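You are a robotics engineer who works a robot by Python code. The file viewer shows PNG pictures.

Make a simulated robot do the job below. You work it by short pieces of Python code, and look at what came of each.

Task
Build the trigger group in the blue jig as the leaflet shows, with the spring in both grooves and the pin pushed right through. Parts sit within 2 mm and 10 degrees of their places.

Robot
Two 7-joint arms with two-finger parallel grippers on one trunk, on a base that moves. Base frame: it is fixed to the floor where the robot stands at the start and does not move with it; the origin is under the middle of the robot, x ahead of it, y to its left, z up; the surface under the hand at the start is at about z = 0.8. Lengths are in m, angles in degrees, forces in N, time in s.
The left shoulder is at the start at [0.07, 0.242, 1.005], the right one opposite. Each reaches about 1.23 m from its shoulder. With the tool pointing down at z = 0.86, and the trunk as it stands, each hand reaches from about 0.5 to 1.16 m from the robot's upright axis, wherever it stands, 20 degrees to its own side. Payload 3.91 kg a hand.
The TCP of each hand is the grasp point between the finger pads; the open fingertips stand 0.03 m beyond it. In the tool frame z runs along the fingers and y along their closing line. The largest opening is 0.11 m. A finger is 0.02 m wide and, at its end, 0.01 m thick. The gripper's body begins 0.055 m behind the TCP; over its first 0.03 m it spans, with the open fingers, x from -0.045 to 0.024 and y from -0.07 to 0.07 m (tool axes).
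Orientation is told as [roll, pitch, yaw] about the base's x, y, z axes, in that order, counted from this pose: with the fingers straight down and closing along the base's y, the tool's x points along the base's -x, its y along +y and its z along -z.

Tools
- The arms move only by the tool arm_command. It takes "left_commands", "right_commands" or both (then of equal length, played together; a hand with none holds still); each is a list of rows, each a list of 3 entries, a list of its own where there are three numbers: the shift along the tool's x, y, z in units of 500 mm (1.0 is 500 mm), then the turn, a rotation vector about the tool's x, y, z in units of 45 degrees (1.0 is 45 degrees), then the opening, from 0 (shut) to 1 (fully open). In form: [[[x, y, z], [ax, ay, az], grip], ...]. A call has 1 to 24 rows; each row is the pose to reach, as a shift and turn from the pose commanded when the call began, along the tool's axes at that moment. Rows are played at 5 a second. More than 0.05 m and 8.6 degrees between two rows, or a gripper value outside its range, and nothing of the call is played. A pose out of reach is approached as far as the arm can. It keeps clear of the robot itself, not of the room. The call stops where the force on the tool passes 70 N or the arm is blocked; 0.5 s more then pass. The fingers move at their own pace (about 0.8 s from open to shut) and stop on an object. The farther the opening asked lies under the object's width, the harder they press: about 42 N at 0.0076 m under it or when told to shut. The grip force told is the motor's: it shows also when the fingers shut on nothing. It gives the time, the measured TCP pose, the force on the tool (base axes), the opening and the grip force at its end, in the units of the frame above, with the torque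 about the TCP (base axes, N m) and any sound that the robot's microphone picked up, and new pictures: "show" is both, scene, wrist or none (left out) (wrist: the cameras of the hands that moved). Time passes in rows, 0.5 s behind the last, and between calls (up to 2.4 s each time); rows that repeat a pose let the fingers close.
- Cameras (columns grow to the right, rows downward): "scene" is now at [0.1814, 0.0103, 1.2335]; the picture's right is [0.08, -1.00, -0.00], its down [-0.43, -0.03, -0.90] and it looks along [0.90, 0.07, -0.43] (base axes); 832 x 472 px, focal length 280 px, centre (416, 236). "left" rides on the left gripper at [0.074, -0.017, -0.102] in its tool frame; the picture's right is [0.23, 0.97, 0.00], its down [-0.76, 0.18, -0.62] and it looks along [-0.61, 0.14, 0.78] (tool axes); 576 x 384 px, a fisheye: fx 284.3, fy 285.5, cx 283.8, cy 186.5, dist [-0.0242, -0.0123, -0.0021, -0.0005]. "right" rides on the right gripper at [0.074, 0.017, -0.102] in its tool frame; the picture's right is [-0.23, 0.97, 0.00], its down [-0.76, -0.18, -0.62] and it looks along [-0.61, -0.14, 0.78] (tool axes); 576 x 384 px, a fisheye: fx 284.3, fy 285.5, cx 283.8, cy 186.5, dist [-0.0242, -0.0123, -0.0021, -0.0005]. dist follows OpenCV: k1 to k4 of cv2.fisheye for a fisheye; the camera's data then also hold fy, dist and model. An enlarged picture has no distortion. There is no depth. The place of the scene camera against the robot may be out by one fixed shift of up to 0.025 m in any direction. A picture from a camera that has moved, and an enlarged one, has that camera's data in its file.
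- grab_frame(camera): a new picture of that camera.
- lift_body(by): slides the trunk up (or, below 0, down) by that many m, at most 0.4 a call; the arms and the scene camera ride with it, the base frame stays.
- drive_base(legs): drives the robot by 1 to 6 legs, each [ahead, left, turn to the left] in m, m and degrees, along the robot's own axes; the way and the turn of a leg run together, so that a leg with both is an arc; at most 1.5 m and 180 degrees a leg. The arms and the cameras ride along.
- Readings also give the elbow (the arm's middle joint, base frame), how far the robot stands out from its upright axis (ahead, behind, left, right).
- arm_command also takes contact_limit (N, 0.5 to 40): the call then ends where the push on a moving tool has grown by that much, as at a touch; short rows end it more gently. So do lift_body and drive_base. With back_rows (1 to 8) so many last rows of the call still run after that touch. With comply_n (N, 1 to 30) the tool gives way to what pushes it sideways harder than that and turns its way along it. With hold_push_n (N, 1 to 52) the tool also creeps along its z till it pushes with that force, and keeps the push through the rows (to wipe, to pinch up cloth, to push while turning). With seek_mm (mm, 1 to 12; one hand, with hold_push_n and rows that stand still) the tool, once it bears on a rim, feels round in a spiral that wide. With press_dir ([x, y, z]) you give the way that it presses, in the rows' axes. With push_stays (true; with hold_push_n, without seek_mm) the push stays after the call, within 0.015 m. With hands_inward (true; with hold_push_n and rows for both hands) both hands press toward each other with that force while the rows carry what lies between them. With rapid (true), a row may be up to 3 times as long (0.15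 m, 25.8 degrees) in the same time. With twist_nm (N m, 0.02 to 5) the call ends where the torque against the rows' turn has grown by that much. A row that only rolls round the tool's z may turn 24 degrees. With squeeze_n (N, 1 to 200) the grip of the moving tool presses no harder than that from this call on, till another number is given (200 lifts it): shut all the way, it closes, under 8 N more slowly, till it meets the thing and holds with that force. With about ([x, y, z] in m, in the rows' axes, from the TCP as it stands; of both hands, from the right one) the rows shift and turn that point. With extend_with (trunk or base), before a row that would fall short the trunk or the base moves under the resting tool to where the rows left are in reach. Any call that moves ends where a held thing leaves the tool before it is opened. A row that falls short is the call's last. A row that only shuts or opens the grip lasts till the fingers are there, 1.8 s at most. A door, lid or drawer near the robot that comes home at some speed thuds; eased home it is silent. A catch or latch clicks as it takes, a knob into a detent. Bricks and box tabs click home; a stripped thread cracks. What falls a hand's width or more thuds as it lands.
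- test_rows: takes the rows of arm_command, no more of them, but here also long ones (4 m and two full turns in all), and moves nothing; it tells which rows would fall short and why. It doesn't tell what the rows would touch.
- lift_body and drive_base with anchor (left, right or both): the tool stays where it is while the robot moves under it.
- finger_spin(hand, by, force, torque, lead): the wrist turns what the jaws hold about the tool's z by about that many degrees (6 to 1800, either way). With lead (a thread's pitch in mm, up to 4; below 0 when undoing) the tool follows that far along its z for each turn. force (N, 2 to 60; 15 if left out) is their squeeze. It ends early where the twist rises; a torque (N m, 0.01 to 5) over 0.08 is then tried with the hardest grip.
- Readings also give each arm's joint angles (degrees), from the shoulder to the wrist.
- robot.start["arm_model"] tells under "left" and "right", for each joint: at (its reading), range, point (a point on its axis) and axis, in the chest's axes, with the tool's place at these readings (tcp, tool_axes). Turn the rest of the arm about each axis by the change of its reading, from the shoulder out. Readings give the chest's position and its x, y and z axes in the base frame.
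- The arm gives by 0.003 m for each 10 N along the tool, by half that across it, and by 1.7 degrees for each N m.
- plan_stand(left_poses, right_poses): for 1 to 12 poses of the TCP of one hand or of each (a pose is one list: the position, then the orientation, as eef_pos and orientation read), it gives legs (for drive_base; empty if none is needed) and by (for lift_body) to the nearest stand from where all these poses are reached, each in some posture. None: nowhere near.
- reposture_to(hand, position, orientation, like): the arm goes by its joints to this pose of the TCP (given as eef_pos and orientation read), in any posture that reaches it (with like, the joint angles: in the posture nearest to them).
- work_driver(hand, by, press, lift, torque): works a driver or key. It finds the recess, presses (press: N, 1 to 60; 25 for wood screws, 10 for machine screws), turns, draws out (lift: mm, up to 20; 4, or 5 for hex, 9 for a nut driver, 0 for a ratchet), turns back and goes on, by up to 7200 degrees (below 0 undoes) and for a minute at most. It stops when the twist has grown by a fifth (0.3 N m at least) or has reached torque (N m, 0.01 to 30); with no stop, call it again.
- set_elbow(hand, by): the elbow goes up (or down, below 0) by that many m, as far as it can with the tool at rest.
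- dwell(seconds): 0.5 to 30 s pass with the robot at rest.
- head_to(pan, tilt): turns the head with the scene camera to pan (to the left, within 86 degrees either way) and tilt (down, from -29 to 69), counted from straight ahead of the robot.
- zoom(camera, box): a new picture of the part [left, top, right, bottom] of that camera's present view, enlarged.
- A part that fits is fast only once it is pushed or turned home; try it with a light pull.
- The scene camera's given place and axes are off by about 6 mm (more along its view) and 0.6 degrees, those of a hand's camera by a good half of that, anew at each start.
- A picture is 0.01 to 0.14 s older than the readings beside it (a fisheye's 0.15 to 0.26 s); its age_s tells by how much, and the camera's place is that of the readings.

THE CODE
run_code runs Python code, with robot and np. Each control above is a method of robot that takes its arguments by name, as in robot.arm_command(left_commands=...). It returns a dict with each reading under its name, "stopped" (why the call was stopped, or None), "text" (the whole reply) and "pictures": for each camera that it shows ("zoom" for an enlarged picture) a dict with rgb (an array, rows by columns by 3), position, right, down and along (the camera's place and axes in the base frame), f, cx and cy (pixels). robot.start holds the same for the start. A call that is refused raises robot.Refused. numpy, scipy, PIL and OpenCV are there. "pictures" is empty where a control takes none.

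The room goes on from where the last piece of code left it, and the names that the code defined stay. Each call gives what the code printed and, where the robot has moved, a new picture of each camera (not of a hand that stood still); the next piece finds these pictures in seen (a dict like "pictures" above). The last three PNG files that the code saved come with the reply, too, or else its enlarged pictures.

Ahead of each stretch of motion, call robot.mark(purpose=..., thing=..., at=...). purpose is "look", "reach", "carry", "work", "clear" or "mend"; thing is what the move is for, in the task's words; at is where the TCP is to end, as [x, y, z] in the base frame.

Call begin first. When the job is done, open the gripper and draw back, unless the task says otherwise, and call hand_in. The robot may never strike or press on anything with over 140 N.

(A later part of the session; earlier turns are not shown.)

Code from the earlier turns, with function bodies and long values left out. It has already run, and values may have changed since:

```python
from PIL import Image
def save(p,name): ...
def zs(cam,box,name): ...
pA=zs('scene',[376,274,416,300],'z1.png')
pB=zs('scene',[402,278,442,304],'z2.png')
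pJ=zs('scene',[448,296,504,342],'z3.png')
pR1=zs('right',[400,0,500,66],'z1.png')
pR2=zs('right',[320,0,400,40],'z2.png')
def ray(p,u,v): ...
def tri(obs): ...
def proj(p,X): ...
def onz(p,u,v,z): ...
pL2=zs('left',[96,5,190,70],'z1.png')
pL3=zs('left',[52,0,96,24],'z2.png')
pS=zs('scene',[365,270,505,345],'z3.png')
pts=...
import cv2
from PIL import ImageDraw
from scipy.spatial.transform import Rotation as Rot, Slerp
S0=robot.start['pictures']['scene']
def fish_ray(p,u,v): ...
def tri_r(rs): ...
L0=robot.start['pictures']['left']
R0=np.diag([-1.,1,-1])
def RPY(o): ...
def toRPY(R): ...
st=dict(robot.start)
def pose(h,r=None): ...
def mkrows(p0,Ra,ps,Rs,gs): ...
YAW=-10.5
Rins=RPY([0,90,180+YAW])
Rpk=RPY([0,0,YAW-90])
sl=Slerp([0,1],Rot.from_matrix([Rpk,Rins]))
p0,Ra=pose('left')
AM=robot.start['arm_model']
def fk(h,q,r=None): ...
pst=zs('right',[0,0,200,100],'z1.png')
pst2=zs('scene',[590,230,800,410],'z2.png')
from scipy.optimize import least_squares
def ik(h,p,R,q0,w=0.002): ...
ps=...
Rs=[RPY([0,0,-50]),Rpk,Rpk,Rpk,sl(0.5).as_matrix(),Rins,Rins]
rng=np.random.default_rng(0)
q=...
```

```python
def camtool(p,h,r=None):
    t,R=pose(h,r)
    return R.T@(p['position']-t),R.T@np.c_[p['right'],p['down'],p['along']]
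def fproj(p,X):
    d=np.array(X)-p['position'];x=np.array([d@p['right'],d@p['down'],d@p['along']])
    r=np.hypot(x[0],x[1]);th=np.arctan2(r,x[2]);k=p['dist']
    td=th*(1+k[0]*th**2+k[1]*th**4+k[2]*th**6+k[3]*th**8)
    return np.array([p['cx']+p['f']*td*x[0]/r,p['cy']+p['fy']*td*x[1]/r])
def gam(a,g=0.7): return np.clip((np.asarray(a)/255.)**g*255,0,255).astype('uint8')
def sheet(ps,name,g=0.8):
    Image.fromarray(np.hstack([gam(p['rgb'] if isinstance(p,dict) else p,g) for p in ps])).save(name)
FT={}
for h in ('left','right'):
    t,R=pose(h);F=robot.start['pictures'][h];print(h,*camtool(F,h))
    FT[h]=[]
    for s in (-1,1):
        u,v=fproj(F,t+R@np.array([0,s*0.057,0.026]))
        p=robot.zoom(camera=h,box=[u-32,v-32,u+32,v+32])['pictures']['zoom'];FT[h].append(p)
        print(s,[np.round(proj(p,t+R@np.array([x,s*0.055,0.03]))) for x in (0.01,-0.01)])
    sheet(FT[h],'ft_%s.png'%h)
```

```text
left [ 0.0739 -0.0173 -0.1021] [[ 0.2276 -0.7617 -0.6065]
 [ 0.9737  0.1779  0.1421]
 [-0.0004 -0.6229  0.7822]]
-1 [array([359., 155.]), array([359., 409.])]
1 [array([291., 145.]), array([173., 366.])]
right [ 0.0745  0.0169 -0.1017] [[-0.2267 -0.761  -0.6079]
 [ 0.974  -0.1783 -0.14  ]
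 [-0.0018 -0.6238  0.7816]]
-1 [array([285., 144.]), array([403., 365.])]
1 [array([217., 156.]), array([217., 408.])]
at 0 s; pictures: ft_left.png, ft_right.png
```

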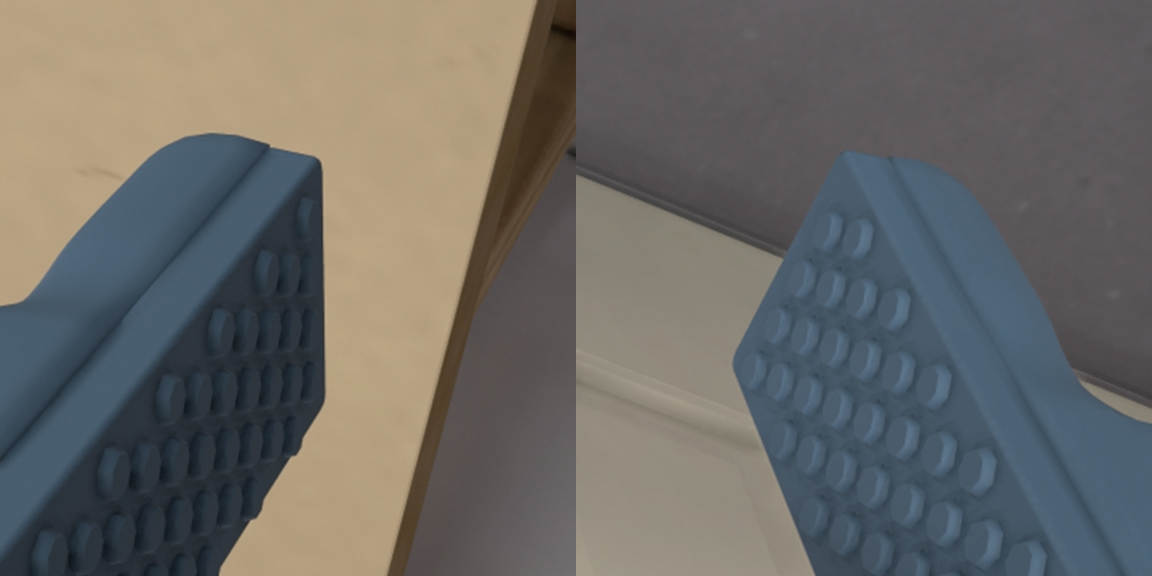

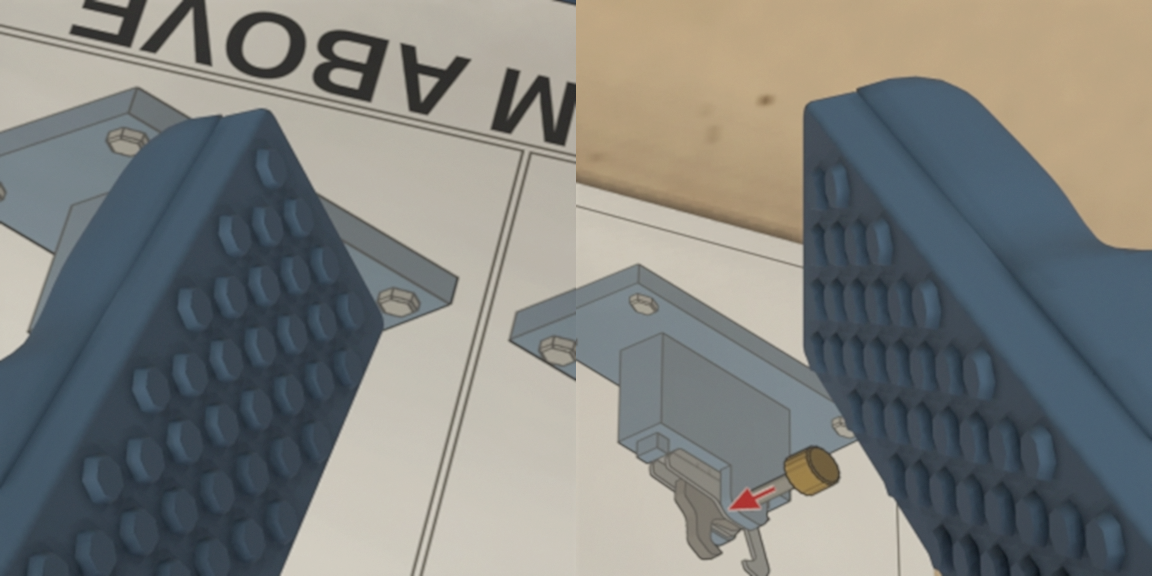

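```python
FOBS=[('left',FT['left'][0],dict(st),-1,+1,321,157),('left',FT['left'][0],dict(st),-1,-1,325,400),
('left',FT['left'][1],dict(st),1,+1,269,151),('left',FT['left'][1],dict(st),1,-1,156,363),
('right',FT['right'][0],dict(st),-1,+1,268,107),('right',FT['right'][0],dict(st),-1,-1,384,328),
('right',FT['right'][1],dict(st),1,+1,228,102),('right',FT['right'][1],dict(st),1,-1,228,354)]
def upd(r):
    global st
    st={k:v for k,v in r.items() if k!='pictures'}
    return r
robot.mark(purpose='reach',thing='pin',at=[0.709,0.025,0.869])
r=upd(robot.drive_base(legs=[[-0.22,0.08,0]]))
print(r['text'])
```

```text
time: 2.2
left_eef_pos: [0.4697, 0.4118, 1.1677]
left_orientation: [-0.1, 0.0, 0.2]
left_contact_force: [-0.3, 0.6, -0.7]
left_ft_torque: [-0.01, -0.05, 0.02]
left_gripper_width: 0.11
left_grip_force: 0.0
left_joint angles: [111.3, 54.0, -78.0, 100.6, 108.9, -115.3, 52.2]
left_elbow: [0.1635, 0.7408, 1.1395]
right_eef_pos: [0.4747, -0.1424, 1.161]
right_orientation: [-0.1, 0.0, 0.0]
right_contact_force: [-0.8, -0.2, 0.5]
right_ft_torque: [-0.02, 0.01, 0.0]
right_gripper_width: 0.1099
right_grip_force: 0.1
right_joint angles: [106.8, 45.6, -72.7, 101.8, -71.4, 115.3, -117.9]
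right_elbow: [0.2268, -0.5237, 1.1301]
trunk travel left (down, up): [-0.45, 0.49]
robot x, y, heading: [-0.2292, 0.0784, 0.3]
stands out: [0.767, 0.27, 0.75, 0.696]
chest position: [-0.2205, 0.0835, 1.0057]
chest axes: [[1.0, 0.0026, -0.0082], [-0.0026, 1.0, -0.0009], [0.0082, 0.001, 1.0]]
head pan, tilt: [4.6, 24.8]
at 2 s; pictures: scene, right, left
```

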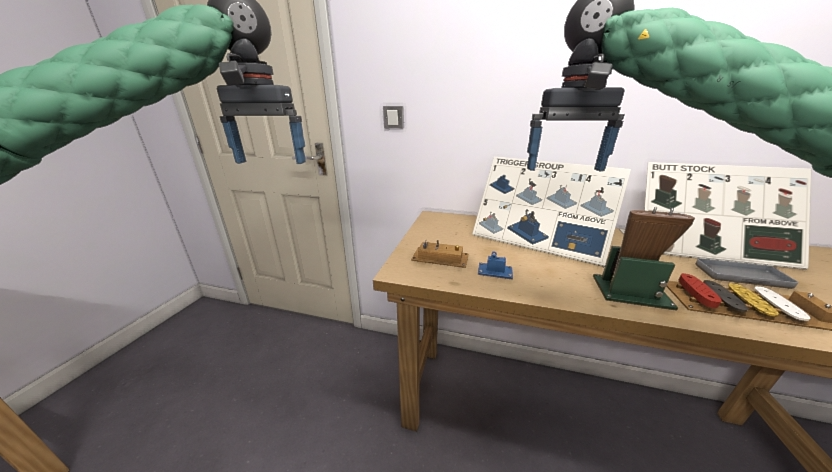

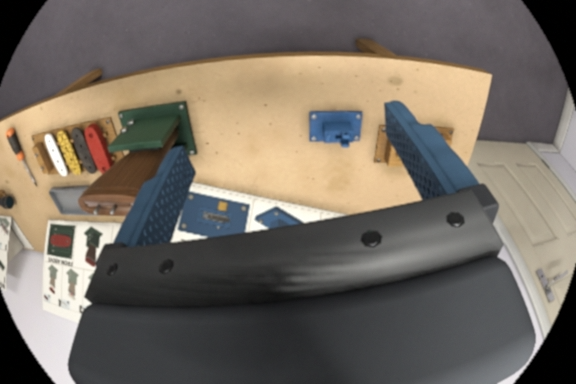

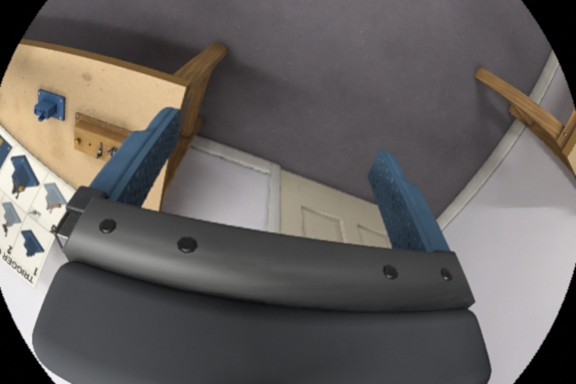

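```python
def look(cam,X,half):
    F=robot.grab_frame(camera=cam)['pictures'][cam]
    X=np.array(X,float);dist=np.linalg.norm(X-F['position'])
    u,v=fproj(F,X) if cam!='scene' else proj(F,X)
    hp=half/dist*F['f']
    H_,W_=F['rgb'].shape[:2]
    if cam=='scene': box=[u-hp*1.76,v-hp,u+hp*1.76,v+hp]
    else: box=[u-hp,v-hp,u+hp,v+hp]
    box=[max(0,box[0]),max(0,box[1]),min(W_,box[2]),min(H_,box[3])]
    p=robot.zoom(camera=cam,box=[float(b) for b in box])['pictures']['zoom']
    p['cam']=cam;p['st']=dict(st)
    return p
JC=np.array([0.649,-0.082,0.83]);HC=np.array([0.718,0.073,0.835])
a1=look('right',JC,0.06);a2=look('left',JC,0.06);a3=look('scene',(JC+HC)/2,0.09)
sheet([a1,a2],'z1.png');sheet([a3],'z2.png')
p0,Ra=pose('left')
ps=[np.array([0.66,0.10,1.0]),np.array([0.709,0.025,0.93]),np.array([0.709,0.025,0.869]),np.array([0.709,0.025,0.93]),np.array([0.6,-0.03,0.92]),np.array([0.55,-0.055,0.855]),np.array([0.61,-0.065,0.855])]
Rs=[RPY([0,0,-70]),Rpk,Rpk,Rpk,sl(0.5).as_matrix(),Rins,Rins]
print(robot.test_rows(left_commands=mkrows(p0,Ra,ps,Rs,[0.03]*7))['text'])
q=np.array(st['left_joint angles'])
for p,R in zip(ps,Rs):
    q,e,P=ik('left',p,R,q);print(np.round(q),round(e,3),P[3],P[5])
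p0,Ra=pose('right')
ps=[np.array([0.73,0.12,0.95]),np.array([0.73,0.12,0.87]),np.array([0.73,0.12,0.92]),np.array([0.645,-0.085,0.92]),np.array([0.645,-0.085,0.88])]
Rs=[RPY([0,0,YAW])]*3+[Rpk]*2
print(robot.test_rows(right_commands=mkrows(p0,Ra,ps,Rs,[0.03]*5))['text'])
q=np.array(st['right_joint angles'])
for p,R in zip(ps,Rs):
    q,e,P=ik('right',p,R,q);print(np.round(q),round(e,3),P[3],P[5])
```

```text
left hand would fall short: row 6, 7 (row 6: the arm would meet the robot's body; short by 0.006 m and 21.0 degrees; another posture of the arm reaches the last pose; with extend_with the robot looks for a place from which the rows are in reach)
[  99.   21.  -84.   75.   96. -101.  -15.] 0.001 [0.3516 0.4818 1.0915] [0.6601 0.1    1.19  ]
[ 95.  11. -86.  63.  92. -97. -48.] 0.001 [0.3748 0.3927 1.0595] [0.7091 0.025  1.12  ]
[ 92.  11. -88.  64.  91. -93. -48.] 0.0 [0.3764 0.3978 1.0281] [0.7091 0.025  1.059 ]
[ 95.  11. -86.  63.  92. -97. -48.] 0.0 [0.3748 0.3927 1.0594] [0.7091 0.025  1.12  ]
[ 104.   13. -102.   98.   55.  -89.  -50.] 0.001 [0.3606 0.4139 1.1272] [ 0.464  -0.0693  1.0467]
[ 109.    8. -128.  112.    4.  -85.  -51.] 0.001 [0.3567 0.3757 1.161 ] [ 0.3631 -0.0205  0.855 ]
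[ 108.    7. -128.  104.    3.  -79.  -52.] 0.0 [0.3599 0.3673 1.1524] [ 0.4231 -0.0305  0.855 ]
every row is in reach
[  96.   11.  -85.   59.  -88.   98. -121.] 0.001 [ 0.3755 -0.2257  1.0668] [0.7299 0.1201 1.14  ]
[  92.   12.  -87.   61.  -90.   94. -120.] 0.0 [ 0.3775 -0.2337  1.0256] [0.73   0.1201 1.06  ]
[  94.   11.  -86.   60.  -89.   97. -121.] 0.0 [ 0.3765 -0.2295  1.0513] [0.73   0.1201 1.11  ]
[ 95.  36. -87.  86. -86.  97. -29.] 0.001 [ 0.3007 -0.4432  1.0495] [ 0.645 -0.085  1.11 ]
[ 93.  36. -87.  86. -88.  94. -29.] 0.0 [ 0.3004 -0.4459  1.0312] [ 0.645 -0.085  1.07 ]
at 2 s; pictures: scene, z1.png, z2.png
```

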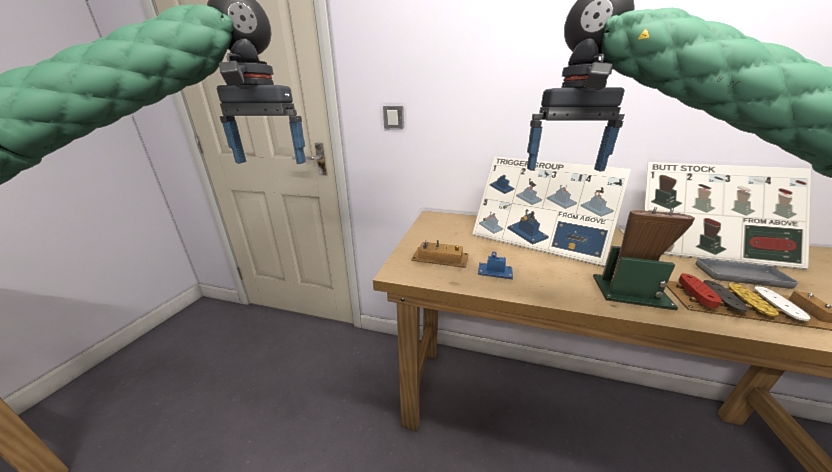

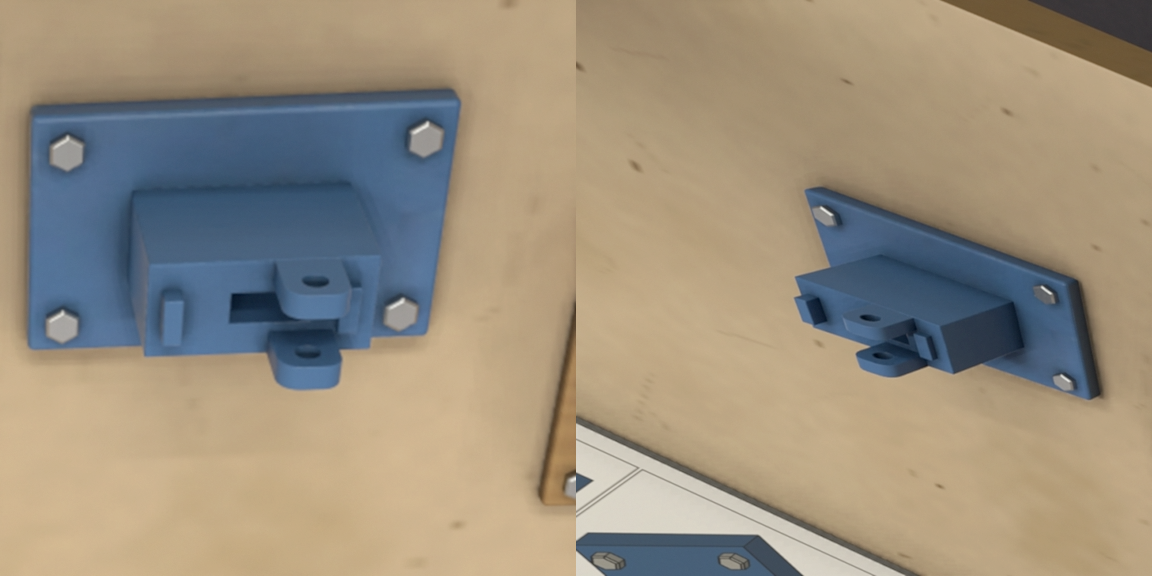

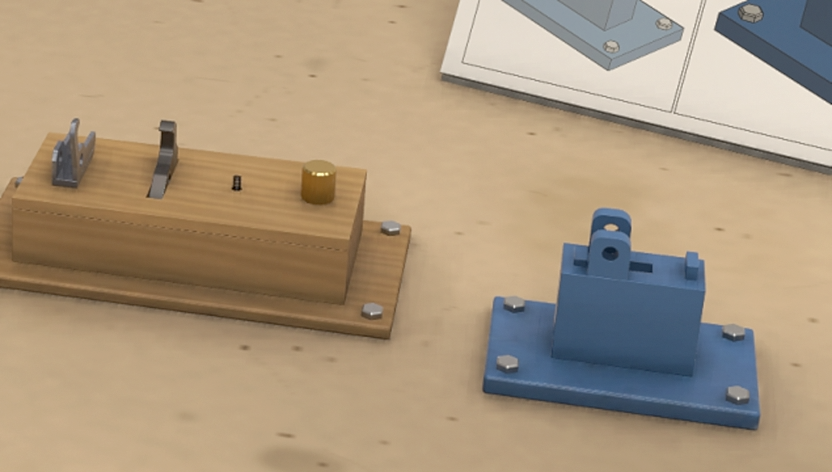

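```python
p0,Ra=pose('left');p1,Rb=pose('right')
def T(ps,Rs,pr=None):
    kw=dict(left_commands=mkrows(p0,Ra,ps,Rs,[0.03]*len(ps)))
    if pr is not None: kw['right_commands']=mkrows(p1,Rb,[pr]*len(ps),[Rb]*len(ps),[0.03]*len(ps))
    print(robot.test_rows(**kw)['text'])
base=[np.array([0.66,0.10,1.0]),np.array([0.709,0.025,0.93])];bR=[RPY([0,0,-70]),Rpk]
fr=[0.25,0.5,0.6,0.7,0.8,0.9,1.0]
def path(end): return [base[1]+(np.array(end)-base[1])*f for f in fr],[sl(f).as_matrix() for f in fr]
a,b=path([0.57,-0.058,0.855]);T(base+a,bR+b)
T(base+a,bR+b,pr=np.array([0.6,-0.5,1.2]))
a,b=path([0.57,0.15,0.855]);T(base+a,bR+b)
a,b=path([0.70,-0.058,0.855]);T(base+a,bR+b)
a,b=path([0.57,-0.058,1.0]);T(base+a,bR+b,pr=np.array([0.6,-0.5,1.2]))
print(robot.plan_stand(left_poses=[[0.709,0.025,0.869,0,0,-100.5],[0.57,-0.058,0.855,0,90,169.5]],right_poses=[[0.73,0.12,0.87,0,0,-10.5],[0.645,-0.085,0.88,0,0,-100.5]]))
```

```text
left hand would fall short: row 9 (row 9: the arm would meet the robot's body; short by 0.001 m and 22.0 degrees; another posture of the arm reaches the last pose; with extend_with the robot looks for a place from which the rows are in reach)
left hand would fall short: row 9 (row 9: the arm would meet the robot's body; short by 0.001 m and 22.0 degrees; another posture of the arm reaches the last pose; with extend_with the robot looks for a place from which the rows are in reach)
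left hand would fall short: row 9 (row 9: the arm would meet the robot's body; short by 0.0 m and 4.0 degrees; another posture of the arm reaches the last pose; with extend_with the robot looks for a place from which the rows are in reach)
left hand would fall short: row 9 (row 9: the arm would meet the robot's body; short by 0.0 m and 18.0 degrees; another posture of the arm reaches the last pose; with extend_with the robot looks for a place from which the rows are in reach)
left hand would fall short: row 9 (row 9: the arm would meet the robot's body; short by 0.001 m and 20.0 degrees; another posture of the arm reaches the last pose; with extend_with the robot looks for a place from which the rows are in reach)
{'stopped': None, 'text': 'legs: [[0.15, 0.0, 0.0]]\nby: 0.0', 'legs': [[0.15, 0.0, 0.0]], 'by': 0.0, 'pictures': {}}
at 2 s; pictures: scene
```

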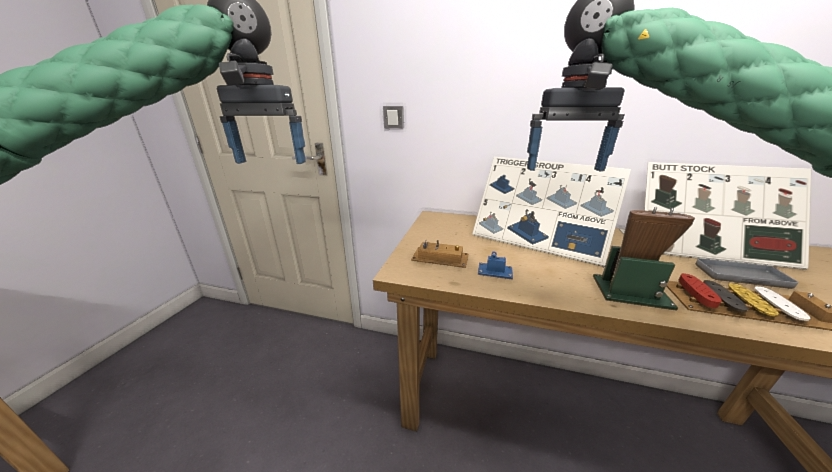

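```python
end=np.array([0.57,-0.058,0.855])
for ypk in (-100.5,-130,-150,-170,-190.5):
    Rp=RPY([0,0,ypk]);s2=Slerp([0,1],Rot.from_matrix([Rp,Rins]))
    print(ypk,end=' ');T([np.array([0.66,0.10,1.0]),base[1]]+[base[1]+(end-base[1])*f for f in fr],[RPY([0,0,-70]),Rp]+[s2(f).as_matrix() for f in fr])
print('roll variants')
for roll in (-30,-15,15,30):
    Re=Rins@Rot.from_euler('z',roll,degrees=True).as_matrix()
    s2=Slerp([0,1],Rot.from_matrix([Rpk,Re]))
    print(roll,end=' ');T(base+[base[1]+(end-base[1])*f for f in fr],bR+[s2(f).as_matrix() for f in fr])
print('low first')
s2=Slerp([0,1],Rot.from_matrix([Rpk,Rins]))
for via in ([0.6,0.2,0.9],[0.8,0.2,0.9],[0.6,0.1,0.7]):
    via=np.array(via)
    T(base+[base[1]+(via-base[1])*f for f in fr]+[end],bR+[s2(f).as_matrix() for f in fr]+[Rins])
```

```text
-100.5 left hand would fall short: row 9 (row 9: the arm would meet the robot's body; short by 0.001 m and 22.0 degrees; another posture of the arm reaches the last pose; with extend_with the robot looks for a place from which the rows are in reach)
-130 left hand would fall short: row 8, 9 (row 8: the arm would meet the robot's body; short by 0.002 m and 28.0 degrees; another posture of the arm reaches the last pose; with extend_with the robot looks for a place from which the rows are in reach)
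-150 left hand would fall short: row 8, 9 (row 8: the arm would meet the robot's body; short by 0.001 m and 25.0 degrees; another posture of the arm reaches the last pose; with extend_with the robot looks for a place from which the rows are in reach)
-170 left hand would fall short: row 5, 6, 7, 8, 9 (row 5: the arm would meet the robot's body; short by 0.002 m and 28.0 degrees; another posture of the arm reaches the last pose; with extend_with the robot looks for a place from which the rows are in reach)
-190.5 left hand would fall short: row 2, 3, 4, 5, 6, 7, 8, 9 (row 2: joint 3, 7 at its end (1 is at the shoulder); short by 0.014 m and 31.0 degrees; another posture of the arm reaches the last pose; with extend_with the robot looks for a place from which the rows are in reach)
roll variants
-30 every row is in reach
-15 every row is in reach
15 left hand would fall short: row 8, 9 (row 8: the arm would meet the robot's body; short by 0.001 m and 21.0 degrees; another posture of the arm reaches the last pose; with extend_with the robot looks for a place from which the rows are in reach)
30 left hand would fall short: row 7, 8, 9 (row 7: the arm would meet the robot's body; short by 0.001 m and 22.0 degrees; another posture of the arm reaches the last pose; with extend_with the robot looks for a place from which the rows are in reach)
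low first
left hand would fall short: row 10 (row 10: the arm would meet the robot's body; short by 0.248 m and 0.0 degrees; another posture of the arm reaches the last pose; with extend_with the robot looks for a place from which the rows are in reach)
left hand would fall short: row 10 (row 10: the arm would meet the robot's body; short by 0.257 m and 0.0 degrees; another posture of the arm reaches the last pose; with extend_with the robot looks for a place from which the rows are in reach)
left hand would fall short: row 9, 10 (row 9: the arm would meet the robot's body; short by 0.0 m and 8.0 degrees; another posture of the arm reaches the last pose; with extend_with the robot looks for a place from which the rows are in reach)
at 2 s; pictures: scene
```

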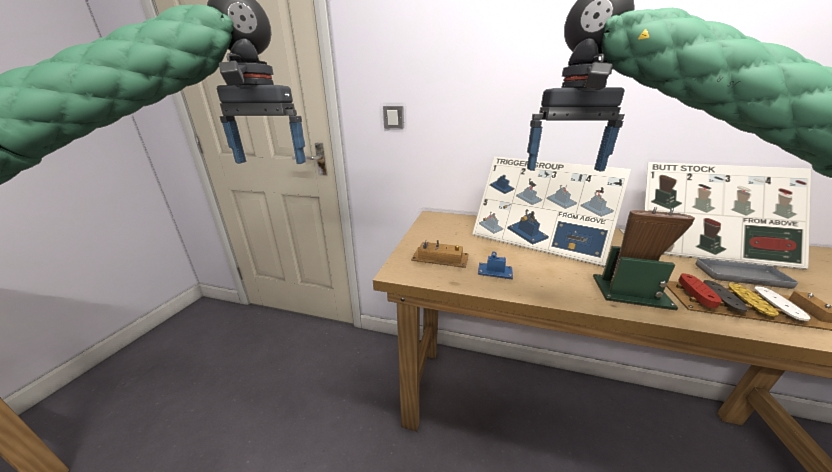

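```python
def Ry(a): return Rot.from_euler('y',a,degrees=True).as_matrix()
def Rz(a): return Rot.from_euler('z',a,degrees=True).as_matrix()
def Rx(a): return Rot.from_euler('x',a,degrees=True).as_matrix()
ex=Rz(YAW)@[1,0,0];ey=Rz(YAW)@[0,1,0];ez=np.array([0,0,1.])
for a in (10,15,20):
  for roll in (0,-8,-15):
    Rp=Rpk@Ry(-a);Re=Rins@Rz(roll)@Ry(-a);s2=Slerp([0,1],Rot.from_matrix([Rp,Re]))
    fin=np.array([0.65,-0.072,0.8545])-ex*0.016-Re[:,2]*0.03
    end=fin-ex*0.05
    print(a,roll,end=' ');T([np.array([0.66,0.10,1.0]),base[1]]+[base[1]+(end-base[1])*f for f in fr]+[fin],[RPY([0,0,-70]),Rp]+[s2(f).as_matrix() for f in fr]+[Re])
```

```text
10 0 left hand would fall short: row 9, 10 (row 9: the arm would meet the robot's body; short by 0.001 m and 22.0 degrees; another posture of the arm reaches the last pose; with extend_with the robot looks for a place from which the rows are in reach)
10 -8 left hand would fall short: row 9, 10 (row 9: the arm would meet the robot's body; short by 0.002 m and 27.0 degrees; another posture of the arm reaches the last pose; with extend_with the robot looks for a place from which the rows are in reach)
10 -15 every row is in reach
15 0 left hand would fall short: row 9, 10 (row 9: the arm would meet the robot's body; short by 0.001 m and 22.0 degrees; another posture of the arm reaches the last pose; with extend_with the robot looks for a place from which the rows are in reach)
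15 -8 left hand would fall short: row 9, 10 (row 9: the arm would meet the robot's body; short by 0.001 m and 27.0 degrees; another posture of the arm reaches the last pose; with extend_with the robot looks for a place from which the rows are in reach)
15 -15 every row is in reach
20 0 left hand would fall short: row 9, 10 (row 9: the arm would meet the robot's body; short by 0.001 m and 23.0 degrees; another posture of the arm reaches the last pose; with extend_with the robot looks for a place from which the rows are in reach)
20 -8 left hand would fall short: row 9, 10 (row 9: the arm would meet the robot's body; short by 0.001 m and 28.0 degrees; another posture of the arm reaches the last pose; with extend_with the robot looks for a place from which the rows are in reach)
20 -15 left hand would fall short: row 9, 10 (row 9: the arm would meet the robot's body; short by 0.002 m and 32.0 degrees; another posture of the arm reaches the last pose; with extend_with the robot looks for a place from which the rows are in reach)
at 2 s; pictures: scene
```

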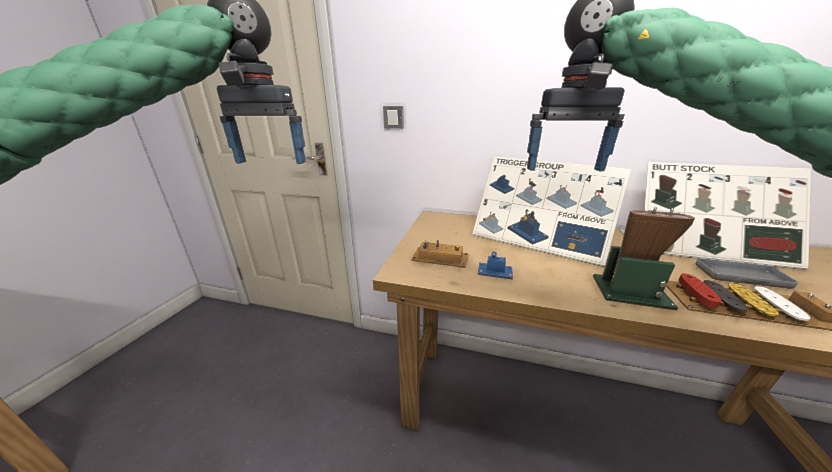

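```python
def track(h,q,ps,Rs,n=8,w=0.002):
    out=[];pc,Rc,_=fk(h,q)
    for p,R in zip(ps,Rs):
        s=Slerp([0,1],Rot.from_matrix([Rc,R]))
        for f in np.linspace(0,1,n+1)[1:]:
            q,e,P=ik(h,pc+(p-pc)*f,s(f).as_matrix(),q,w)
        pc,Rc=p,R;out.append((q,e,P))
        print(np.round(q),round(e,3),P[3])
    return out
a=12
Rp=Rpk@Ry(-a);Re=Rins@Ry(-a);s2=Slerp([0,1],Rot.from_matrix([Rp,Re]))
fin=np.array([0.65,-0.072,0.8545])-ex*0.016-Re[:,2]*0.03;end=fin-ex*0.05
o=track('left',np.array(st['left_joint angles']),[np.array([0.66,0.10,1.0]),base[1]]+[base[1]+(end-base[1])*f for f in fr]+[fin],[RPY([0,0,-70]),Rp]+[s2(f).as_matrix() for f in fr]+[Re],n=4)
for q0 in ([60,30,-70,108,30,-80,-90],[40,25,-60,108,10,-70,-110],[80,30,-90,108,10,-80,-75]):
    q,e,P=ik('left',end,Re,np.array(q0,float));print(np.round(q),e,P[3])
```

```text
[  98.   20.  -83.   75.   95. -102.  -15.] 0.0 [0.3527 0.4812 1.0856]
[ 91.  13. -79.  64.  96. -93. -49.] 0.0 [0.3733 0.4177 1.0274]
[ 95.  16. -87.  80.  79. -87. -56.] 0.0 [0.368  0.4372 1.0522]
[ 98.  17. -96.  94.  60. -83. -59.] 0.0 [0.3633 0.4455 1.0782]
[ 100.   17. -100.   98.   51.  -81.  -60.] 0.0 [0.3618 0.4455 1.0881]
[ 101.   16. -104.  103.   42.  -80.  -61.] 0.0 [0.3608 0.4436 1.0972]
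[ 102.   16. -108.  106.   32.  -79.  -63.] 0.0 [0.3601 0.4401 1.1054]
[ 103.   15. -113.  109.   22.  -79.  -64.] 0.0 [0.3596 0.4351 1.113 ]
[ 104.   14. -117.  112.   12.  -78.  -65.] 0.0 [0.3594 0.4287 1.1201]
[ 103.   13. -117.  105.   13.  -73.  -66.] 0.0 [0.3625 0.4183 1.1149]
[ 72.  20. -83. 112.  -2. -81. -99.] 0.0004713717847307393 [0.3359 0.4757 0.8487]
[  55.   15.  -65.  112.  -10.  -79. -117.] 0.0003388470534081162 [0.2837 0.4359 0.7159]
[ 85.  20. -97. 112.   4. -81. -86.] 0.00014182839585204647 [0.3581 0.4761 0.9589]
at 2 s; pictures: none, as the robot has not moved
```

```python
def CR(p): 
    M=np.c_[p['right'],p['down'],p['along']];U,_,Vt=np.linalg.svd(M);return U@Vt
MOUNT={'left':(np.array([0.074,-0.017,-0.102]),None),'right':(np.array([0.074,0.017,-0.102]),None)}
MS={'left':[],'right':[]}
def addmount(p,h,s): MS[h].append(camtool(p,h,s))
for h in MS: addmount(robot.start['pictures'][h],h,robot.start)
addmount(a1,'right',st);addmount(a2,'left',st)
def mount(h):
    t=np.mean([m[0] for m in MS[h]],0);R=Rot.from_matrix([m[1] for m in MS[h]]).mean().as_matrix();return t,R
for h in MS:
    for m in MS[h]: print(h,m[0],Rot.from_matrix(m[1]).as_euler('xyz',degrees=True))
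for p in (pS,pJ,pA,pB): p['cam']='scene'
for p in (pL2,pL3): p['cam']='left'
for p in (pR1,pR2): p['cam']='right'
OBS=[]
def add(p,d,sig=1.2):
    for k,(u,v) in d.items(): OBS.append((p,k,u,v,sig))
for k,o in pts.items():
    for p,u,v in o: OBS.append((p,k,u,v,1.5))
add(a1,dict(jb_nr=(66,154),jb_nl=(425,140),jb_fr=(61.5,327),jb_fl=(400,315),jtop_nr=(149,264),jtop_nl=(380,255),jtop_fr=(144,356),jtop_fl=(369,348),hole_n=(315,281.5),hole_fi=(307.5,352)))
add(a2,dict(jb_nr=(824-576,216),jb_nl=(1045-576,295),jb_fl=(1063-576,382.5),jtop_nr=(795-576,277),jtop_nl=(942-576,325),jtop_fl=(953-576,373),hole_n=(870-576,317.5),hole_fi=(881-576,356)))
add(a3,dict(jb_nr=(738,393),jb_nl=(507,361.5),jb_fl=(514,302),jb_fr=(733.5,330.5),hb_nr=(372,309.5),hb_fr=(390.5,227),pin_top=(319,166.5),spring_top=(237,177.5),htop_nr=(350,238),htop_fr=(367,170),htop_fl=(49,134),htop_nl=(13,197),hole_n=(610,253.5)))
add(pJ,dict(hole_n=(384,137),hole_fi=(391,83.5),jb_fl=(238,175),jb_fr=(609,240),jb_nr=(607,385),jb_nl=(211,312)),2.0)
CAL={c:np.zeros(6) for c in ('scene','left','right')};FING=np.array([0.010,0.0006,0.030]);PT={};STOP={}
def skey(p): return (p['cam'],)+tuple(np.round(p['position'],4))+tuple(np.round(p['along'],4))
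def cpose(p,cal=None,stop=None):
    c=(cal or CAL)[p['cam']]+(stop if stop is not None else STOP).get(skey(p),np.zeros(6))
    R=CR(p);return p['position']+R@c[:3],R@Rot.from_rotvec(c[3:]).as_matrix()
def pj(p,X,cal=None,stop=None):
    C,R=cpose(p,cal,stop);x=(np.asarray(X)-C)@R
    return np.stack([p['cx']+p['f']*x[...,0]/x[...,2],p['cy']+p['f']*x[...,1]/x[...,2]],-1)
def cray(p,u,v):
    C,R=cpose(p);d=R@np.array([(u-p['cx'])/p['f'],(v-p['cy'])/p['f'],1]);return C,d/np.linalg.norm(d)
def ctri(obs): return tri_r([cray(*o) for o in obs])
def onpl(p,u,v,X0,n):
    C,d=cray(p,u,v);n=np.asarray(n,float);return C+d*((np.asarray(X0)-C)@n)/(d@n)
def ba(verbose=True,sp=0.0003,sr=0.05):
    global CAL,FING,PT,STOP
    from collections import Counter
    cnt=Counter(k for (p,k,*_) in OBS);names=[k for k in cnt if len({skey(o[0]) for o in OBS if o[1]==k})>1]
    stops=list({skey(o[0]) for o in OBS})
    x0=[np.zeros(18),FING]
    x0.append(np.concatenate([PT[k] if k in PT else ctri([(o[0],o[2],o[3]) for o in OBS if o[1]==k])[0] for k in names]))
    x0.append(np.zeros(6*len(stops)));x0=np.concatenate(x0)
    mt={h:mount(h) for h in MS}
    grp={}
    for o in OBS:
        if o[1] in names: grp.setdefault(id(o[0]),[]).append(o)
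    def un(x):
        cal={c:x[6*i:6*i+6] for i,c in enumerate(('scene','left','right'))}
        P=dict(zip(names,x[21:21+3*len(names)].reshape(-1,3)))
        return cal,x[18:21],P,dict(zip(stops,x[21+3*len(names):].reshape(-1,6)))
    def f(x):
        cal,fg,P,sp_=un(x);r=[]
        for os_ in grp.values():
            r.append(((pj(os_[0][0],np.array([P[o[1]] for o in os_]),cal,sp_)-np.array([o[2:4] for o in os_]))/np.array([[o[4]] for o in os_])).ravel())
        for h,p,s,sy,sx,u,v in FOBS:
            X=np.array([sx*fg[0],sy*(s[h+'_gripper_width']/2+fg[1]),fg[2]]);t,R=mt[h];c=cal[h]
            y=(X-(t+R@c[:3]))@(R@Rot.from_rotvec(c[3:]).as_matrix())
            r.append((np.array([p['cx']+p['f']*y[0]/y[2]-u,p['cy']+p['f']*y[1]/y[2]-v]))/2.5)
        r.append(cal['scene']/np.r_[.006,.006,.012,[np.radians(.5)]*3])
        for h in MS: r.append(cal[h]/np.r_[[.003]*3,[np.radians(.3)]*3])
        r.append((fg-[0.010,0.0005,0.030])/[0.0005,0.0005,0.0004])
        for k in stops: r.append(sp_[k]/np.r_[[sp]*3,[np.radians(sr)]*3])
        return np.concatenate(r)
    s=least_squares(f,x0,x_scale=1e-3,loss='soft_l1',f_scale=2.0)
    CAL,FING,PT,STOP=un(s.x)
    if verbose:
        print('rms',np.sqrt(np.mean(s.fun**2)),'finger',FING*1000)
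        for c in CAL: print(c,np.round(CAL[c][:3]*1000,2),np.round(np.degrees(CAL[c][3:]),2))
        for o in OBS:
            if o[1] in PT:
                e=pj(o[0],PT[o[1]])-o[2:4]
                if np.linalg.norm(e)>3*o[4]: print('  big',o[0]['cam'],o[1],o[2:4],np.round(e,1))
        print('stops mm',np.round([np.linalg.norm(v[:3])*1000 for v in STOP.values()],2),'deg',np.round([np.degrees(np.linalg.norm(v[3:])) for v in STOP.values()],2))
ba()
for k in PT: print(k,PT[k])
```

```text
left [ 0.0739 -0.0173 -0.1021] [-38.5313   0.0215  76.8408]
left [ 0.0717 -0.0171 -0.1005] [-38.51     0.0044  76.9236]
right [ 0.0745  0.0169 -0.1017] [-38.5943   0.1041 103.1007]
right [ 0.0759  0.0167 -0.1025] [-38.5429  -0.0336 103.0607]
rms 0.42850951640553864 finger [ 9.6436  0.4691 30.0149]
scene [  0.58   0.54 -14.51] [0.14 0.31 0.35]
left [ 1.79  0.25 -0.91] [0.21 0.14 0.04]
right [0.63 3.06 2.71] [-0.08 -0.01  0.24]
stops mm [0.16 0.16 0.04 0.14 0.04 0.12] deg [0.04 0.03 0.01 0.05 0.02 0.04]
hb_nl [0.7004 0.1548 0.8063]
hb_nr [0.6719 0.0034 0.8059]
hb_fr [ 0.7388 -0.0093  0.8057]
hb_fl [0.7685 0.1414 0.8043]
pin_top [0.7103 0.0234 0.8468]
spring_top [0.7161 0.0548 0.838 ]
htop_nl [0.7025 0.1427 0.8331]
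htop_nr [0.6786 0.0134 0.8324]
htop_fr [0.7369 0.0024 0.8325]
htop_fl [0.7616 0.1319 0.8322]
jb_nl [ 0.6348 -0.0424  0.8078]
jb_nr [ 0.6198 -0.1215  0.8075]
jb_fl [ 0.6782 -0.0508  0.8078]
jb_fr [ 0.6633 -0.1298  0.8073]
jtop_nl [ 0.6427 -0.0595  0.8405]
jtop_nr [ 0.6335 -0.1086  0.841 ]
jtop_fl [ 0.6646 -0.0637  0.8414]
jtop_fr [ 0.6557 -0.1127  0.8411]
hole_n [ 0.6394 -0.0751  0.8518]
hole_fi [ 0.6561 -0.0783  0.8523]
at 2 s; pictures: none, as the robot has not moved
```

```python
for h in MS: MS[h]=MS[h][:1]
print(robot.grab_frame(camera='left').keys())
from scipy.interpolate import PchipInterpolator, CubicSpline
def plan(p0,Ra,g0,way,n=None,vmax=0.04,wmax=7.5,ease=0.3):
    # way: list of (pos,R,opening); returns smooth samples
    P=np.array([p0]+[w[0] for w in way]);RR=[Ra]+[w[1] for w in way];G=[g0]+[w[2] for w in way]
    L=[max(np.linalg.norm(P[i+1]-P[i])/vmax,np.degrees(Rot.from_matrix(RR[i].T@RR[i+1]).magnitude())/wmax,1e-3) for i in range(len(way))]
    s=np.r_[0,np.cumsum(L)]
    if n is None: n=int(min(24,max(3,np.ceil(s[-1]/(1-ease*0.8))+1)))
    t=np.linspace(0,1,400);v=np.clip(np.minimum(t,1-t)/ease,0,1);v=0.15+0.85*(v*v*(3-2*v));c=np.r_[0,np.cumsum((v[1:]+v[:-1])/2)];c/=c[-1]
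    u=np.interp(np.arange(1,n+1)/n,t,c)*s[-1]
    ps=PchipInterpolator(s,P)(u) if len(way)>1 else P[0]+np.outer(u/s[-1],P[1]-P[0])
    Rs=Slerp(s,Rot.from_matrix(RR))(np.clip(u,0,s[-1])).as_matrix()
    return ps,Rs,np.interp(u,s,G)
GRIP={'left':0.11,'right':0.11}
def rows_for(h,way,n=None,**k):
    p0,Ra=pose(h);ps,Rs,gs=plan(p0,Ra,GRIP[h],way,n,**k);return mkrows(p0,Ra,ps,Rs,gs)
def brief(r,hs=('left','right')):
    print('t',r['time'],'stopped',r['stopped'])
    for h in hs: print(h,r[h+'_eef_pos'],r[h+'_orientation'],'F',r[h+'_contact_force'],'T',r[h+'_ft_torque'],'w',r[h+'_gripper_width'],'gf',r[h+'_grip_force'],'elbow',r[h+'_elbow'])
    ex_=[l for l in r['text'].split('\n') if not any(l.startswith(x) for x in ('time','left_','right_','trunk','robot x','stands','chest','head'))]
    if ex_: print(ex_)
def go(left=None,right=None,n=None,pk={},**kw):
    a={}
    if left and right and n is None: n=max(len(rows_for('left',left,**pk)),len(rows_for('right',right,**pk)))
    if left: a['left_commands']=rows_for('left',left,n,**pk)
    if right: a['right_commands']=rows_for('right',right,n,**pk)
    r=upd(robot.arm_command(**a,**kw))
    if left: GRIP['left']=left[-1][2]
    if right: GRIP['right']=right[-1][2]
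    brief(r,[h for h,w in (('left',left),('right',right)) if w]);return r
A_PIN=12
Rp=Rpk@Ry(-A_PIN);Re=Rins@Ry(-A_PIN)
G=PT['pin_top']-[0,0,0.008];Tg=G-0.03*Rp[:,2]
pre=Tg+[0,0,0.035]
robot.mark(purpose='reach',thing='pin',at=list(map(float,Tg)))
r=go(left=[(pre,Rp,0.03)])
print(r['left_joint angles'])
```

```text
dict_keys(['stopped', 'text', 'taken', 'pictures'])
t 7.7 stopped None
left [0.7117, 0.0292, 0.9054] [0.0, -11.8, -100.6] F [0.3, -0.8, -0.2] T [-0.02, 0.03, -0.01] w 0.03 gf 0.2 elbow [0.3705, 0.435, 1.0469]
["left joints allow a turn about the tool's z of: [120.0, -240.0]"]
[94.7, 15.7, -86.7, 67.2, 100.9, -87.7, -48.7]
at 8 s; pictures: scene, left
```

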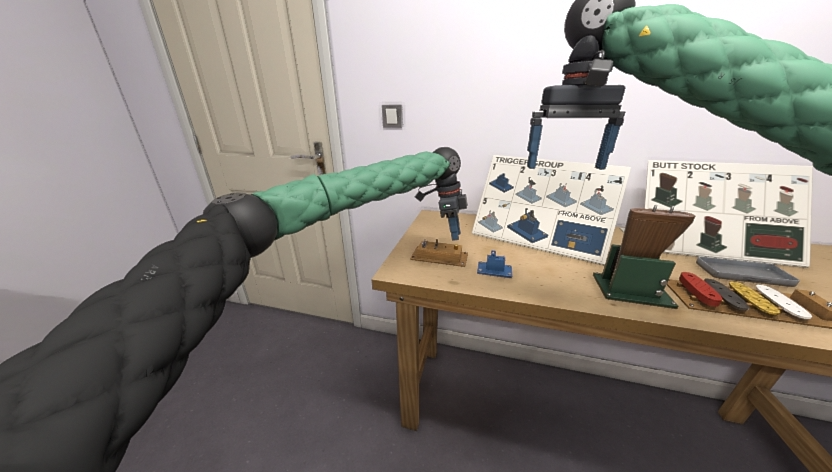

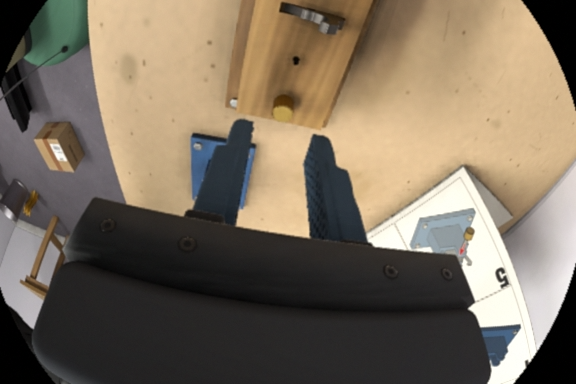

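```python
b1=look('left',PT['pin_top']+[0,0,0.005],0.04)
b2=look('left',[0.719,0.072,0.838],0.033)
b3=look('scene',[0.71,0.04,0.93],0.12)
addmount(b1,'left',st);print(MS['left'][-1][0],Rot.from_matrix(MS['left'][-1][1]).as_euler('xyz',degrees=True))
def mark(p,d,name=None,g=0.75):
    I=Image.fromarray(gam(p['rgb'],g));dr=ImageDraw.Draw(I)
    for k,X in d.items():
        u,v=pj(p,X);dr.line([(u-4,v),(u+4,v)],fill='red');dr.line([(u,v-4),(u,v+4)],fill='red')
        if not k.startswith('_'): dr.text((u+5,v+3),k,fill='yellow')
    return np.array(I)
sheet([mark(b1,PT),mark(b2,PT)],'z1.png',1);sheet([b3],'z2.png')
print(b1['f'],b2['f'])
```

```text
[ 0.0739 -0.0168 -0.1016] [-38.6072   0.0995  76.8573]
1097.9 1139.5
at 8 s; pictures: z1.png, z2.png
```

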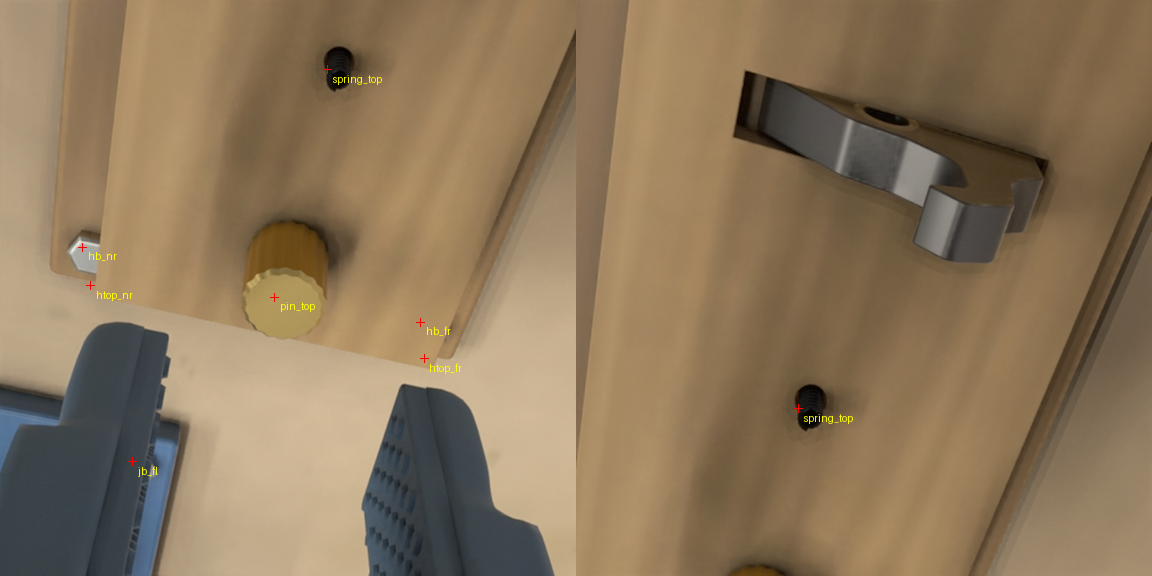

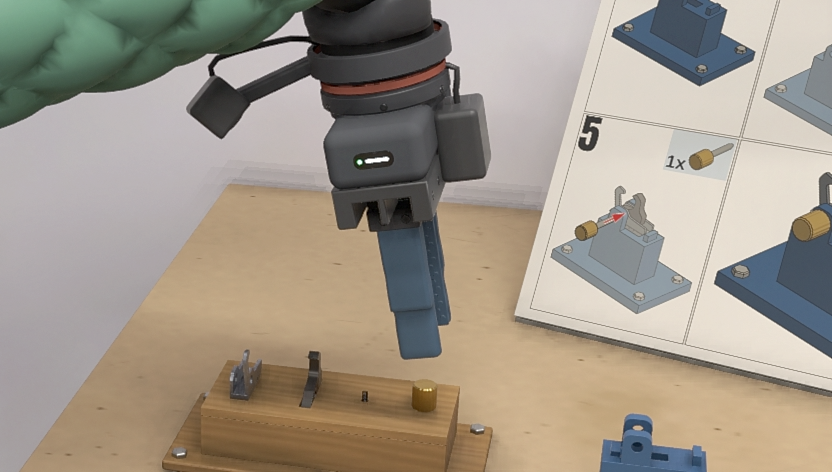

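```python
b4=look('left',PT['spring_top']+[0.001,-0.001,-0.002],0.012)
b5=look('left',PT['pin_top']+[0.001,-0.001,-0.002],0.014)
b6=look('left',[0.722,0.086,0.838],0.022)
b7=look('scene',HC,0.045)
sheet([b4,b5],'z1.png',0.55);sheet([b6],'z2.png',0.6);sheet([b7],'z3.png')
add(b1,dict(pin_top=(285,303),spring_top=(339,78),htop_nr=(96,293),htop_fr=(434,368)))
FOBS+=[('left',b1,dict(st),-1,1,168,333),('left',b1,dict(st),1,1,402,383),('left',b1,dict(st),1,-1,361,505)]
ba()
for k in PT: print(k,PT[k])
```

```text
rms 0.4680788201929865 finger [ 9.7066  0.6226 30.0138]
scene [  0.59   0.29 -13.8 ] [0.22 0.38 0.26]
left [ 1.76  0.57 -0.26] [ 0.19 -0.02 -0.03]
right [0.35 2.   1.43] [-0.39 -0.04  0.26]
stops mm [0.12 0.2  0.07 0.17 0.06 0.16 0.14] deg [0.02 0.04 0.02 0.06 0.02 0.06 0.01]
hb_nl [0.7013 0.1537 0.8074]
hb_nr [0.6728 0.0024 0.8073]
hb_fr [ 0.7395 -0.0103  0.8073]
hb_fl [0.7693 0.1403 0.8057]
pin_top [0.7112 0.0226 0.8479]
spring_top [0.717  0.0538 0.8394]
htop_nl [0.7034 0.1417 0.8343]
htop_nr [0.6791 0.0125 0.8339]
htop_fr [0.7378 0.0013 0.8341]
htop_fl [0.7623 0.1308 0.8336]
jb_nl [ 0.6356 -0.0432  0.8093]
jb_nr [ 0.6205 -0.1223  0.8091]
jb_fl [ 0.679  -0.0517  0.8094]
jb_fr [ 0.6641 -0.1305  0.8091]
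jtop_nl [ 0.6434 -0.0603  0.842 ]
jtop_nr [ 0.6342 -0.1094  0.8426]
jtop_fl [ 0.6653 -0.0645  0.843 ]
jtop_fr [ 0.6563 -0.1135  0.8427]
hole_n [ 0.6401 -0.0759  0.8533]
hole_fi [ 0.6567 -0.0791  0.8538]
at 8 s; pictures: z1.png, z2.png, z3.png
```

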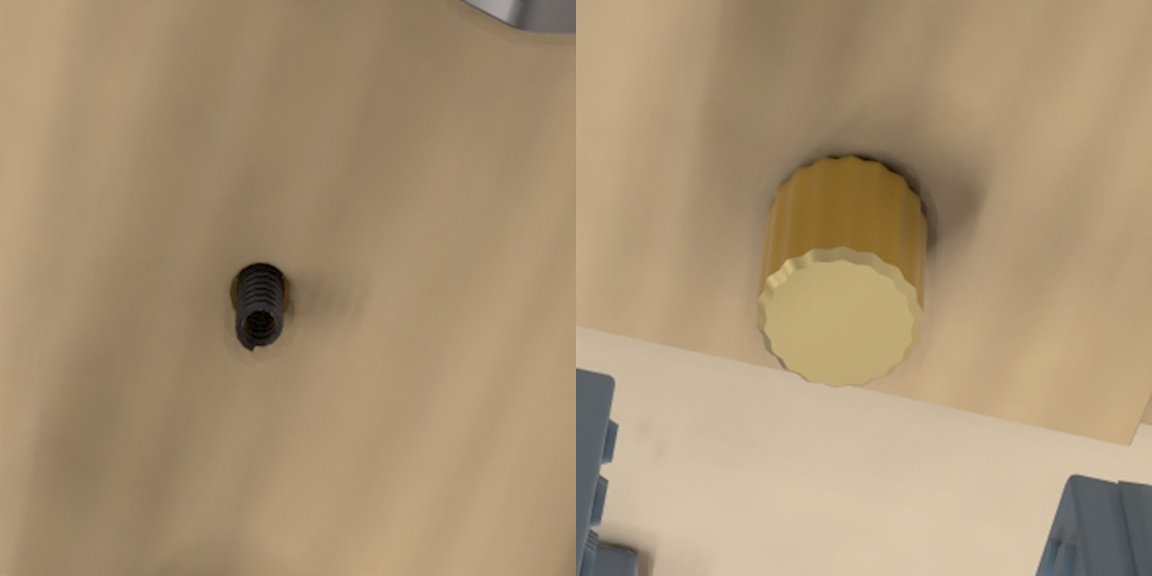

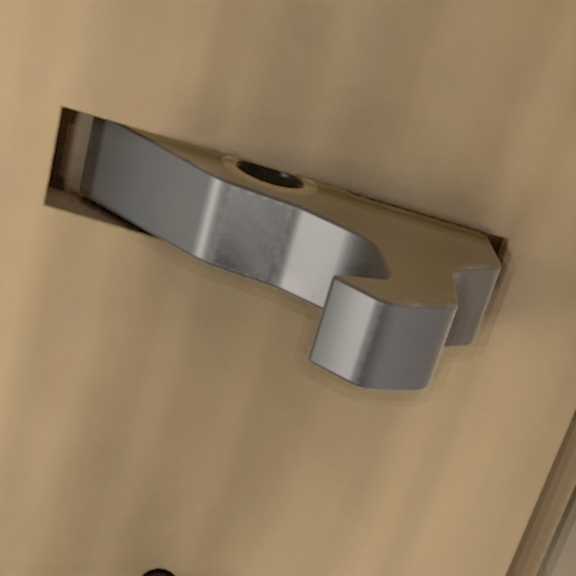

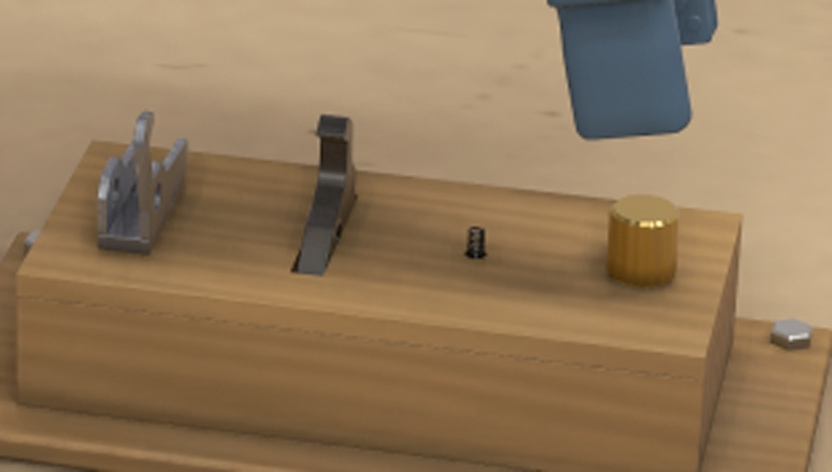

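```python
YAW=-10.8
ex=Rz(YAW)@[1,0,0];ey=Rz(YAW)@[0,1,0]
Rpk=RPY([0,0,YAW-90]);Rins=RPY([0,90,180+YAW]);Rp=Rpk@Ry(-A_PIN);Re=Rins@Ry(-A_PIN)
add(b5,dict(pin_top=(840-576,321)),2);add(b4,dict(spring_top=(260,324)),2)
add(b7,dict(pin_top=(644,210),spring_top=(475.5,231),htop_nr=(705,357),htop_fr=(743,214),htop_fl=(93,141),htop_nl=(20,277),hb_fr=(791,329)),2)
ba(False);print(PT['pin_top'])
G=PT['pin_top']-[0,0,0.0088];Tg=G-0.03*Rp[:,2]
p0,Ra=pose('left')
ps,Rs,gs=plan(p0,Ra,0.03,[(Tg,Rp,0.022)],n=6)
ps=list(ps)+[Tg]*2;Rs=list(Rs)+[Rp]*2;gs=list(gs)+[0.0]*2
r=upd(robot.arm_command(left_commands=mkrows(p0,Ra,ps,Rs,gs)));GRIP['left']=0.0
brief(r,['left']);print(Tg)
c1=look('left',PT['pin_top'],0.025);c2=look('scene',PT['pin_top'],0.04)
sheet([mark(c1,PT)],'z1.png',1);sheet([c2],'z2.png')
```

```text
[0.7112 0.0225 0.8481]
t 10.0 stopped None
left [0.712, 0.0288, 0.8663] [-0.3, -12.1, -100.6] F [-2.0, 0.0, 0.3] T [0.02, 0.04, -0.03] w 0.0113 gf 41.8 elbow [0.3691, 0.4336, 1.0293]
["left joints allow a turn about the tool's z of: [120.0, -240.0]"]
[0.7123 0.0287 0.8686]
at 10 s; pictures: scene, left, z1.png, z2.png
```

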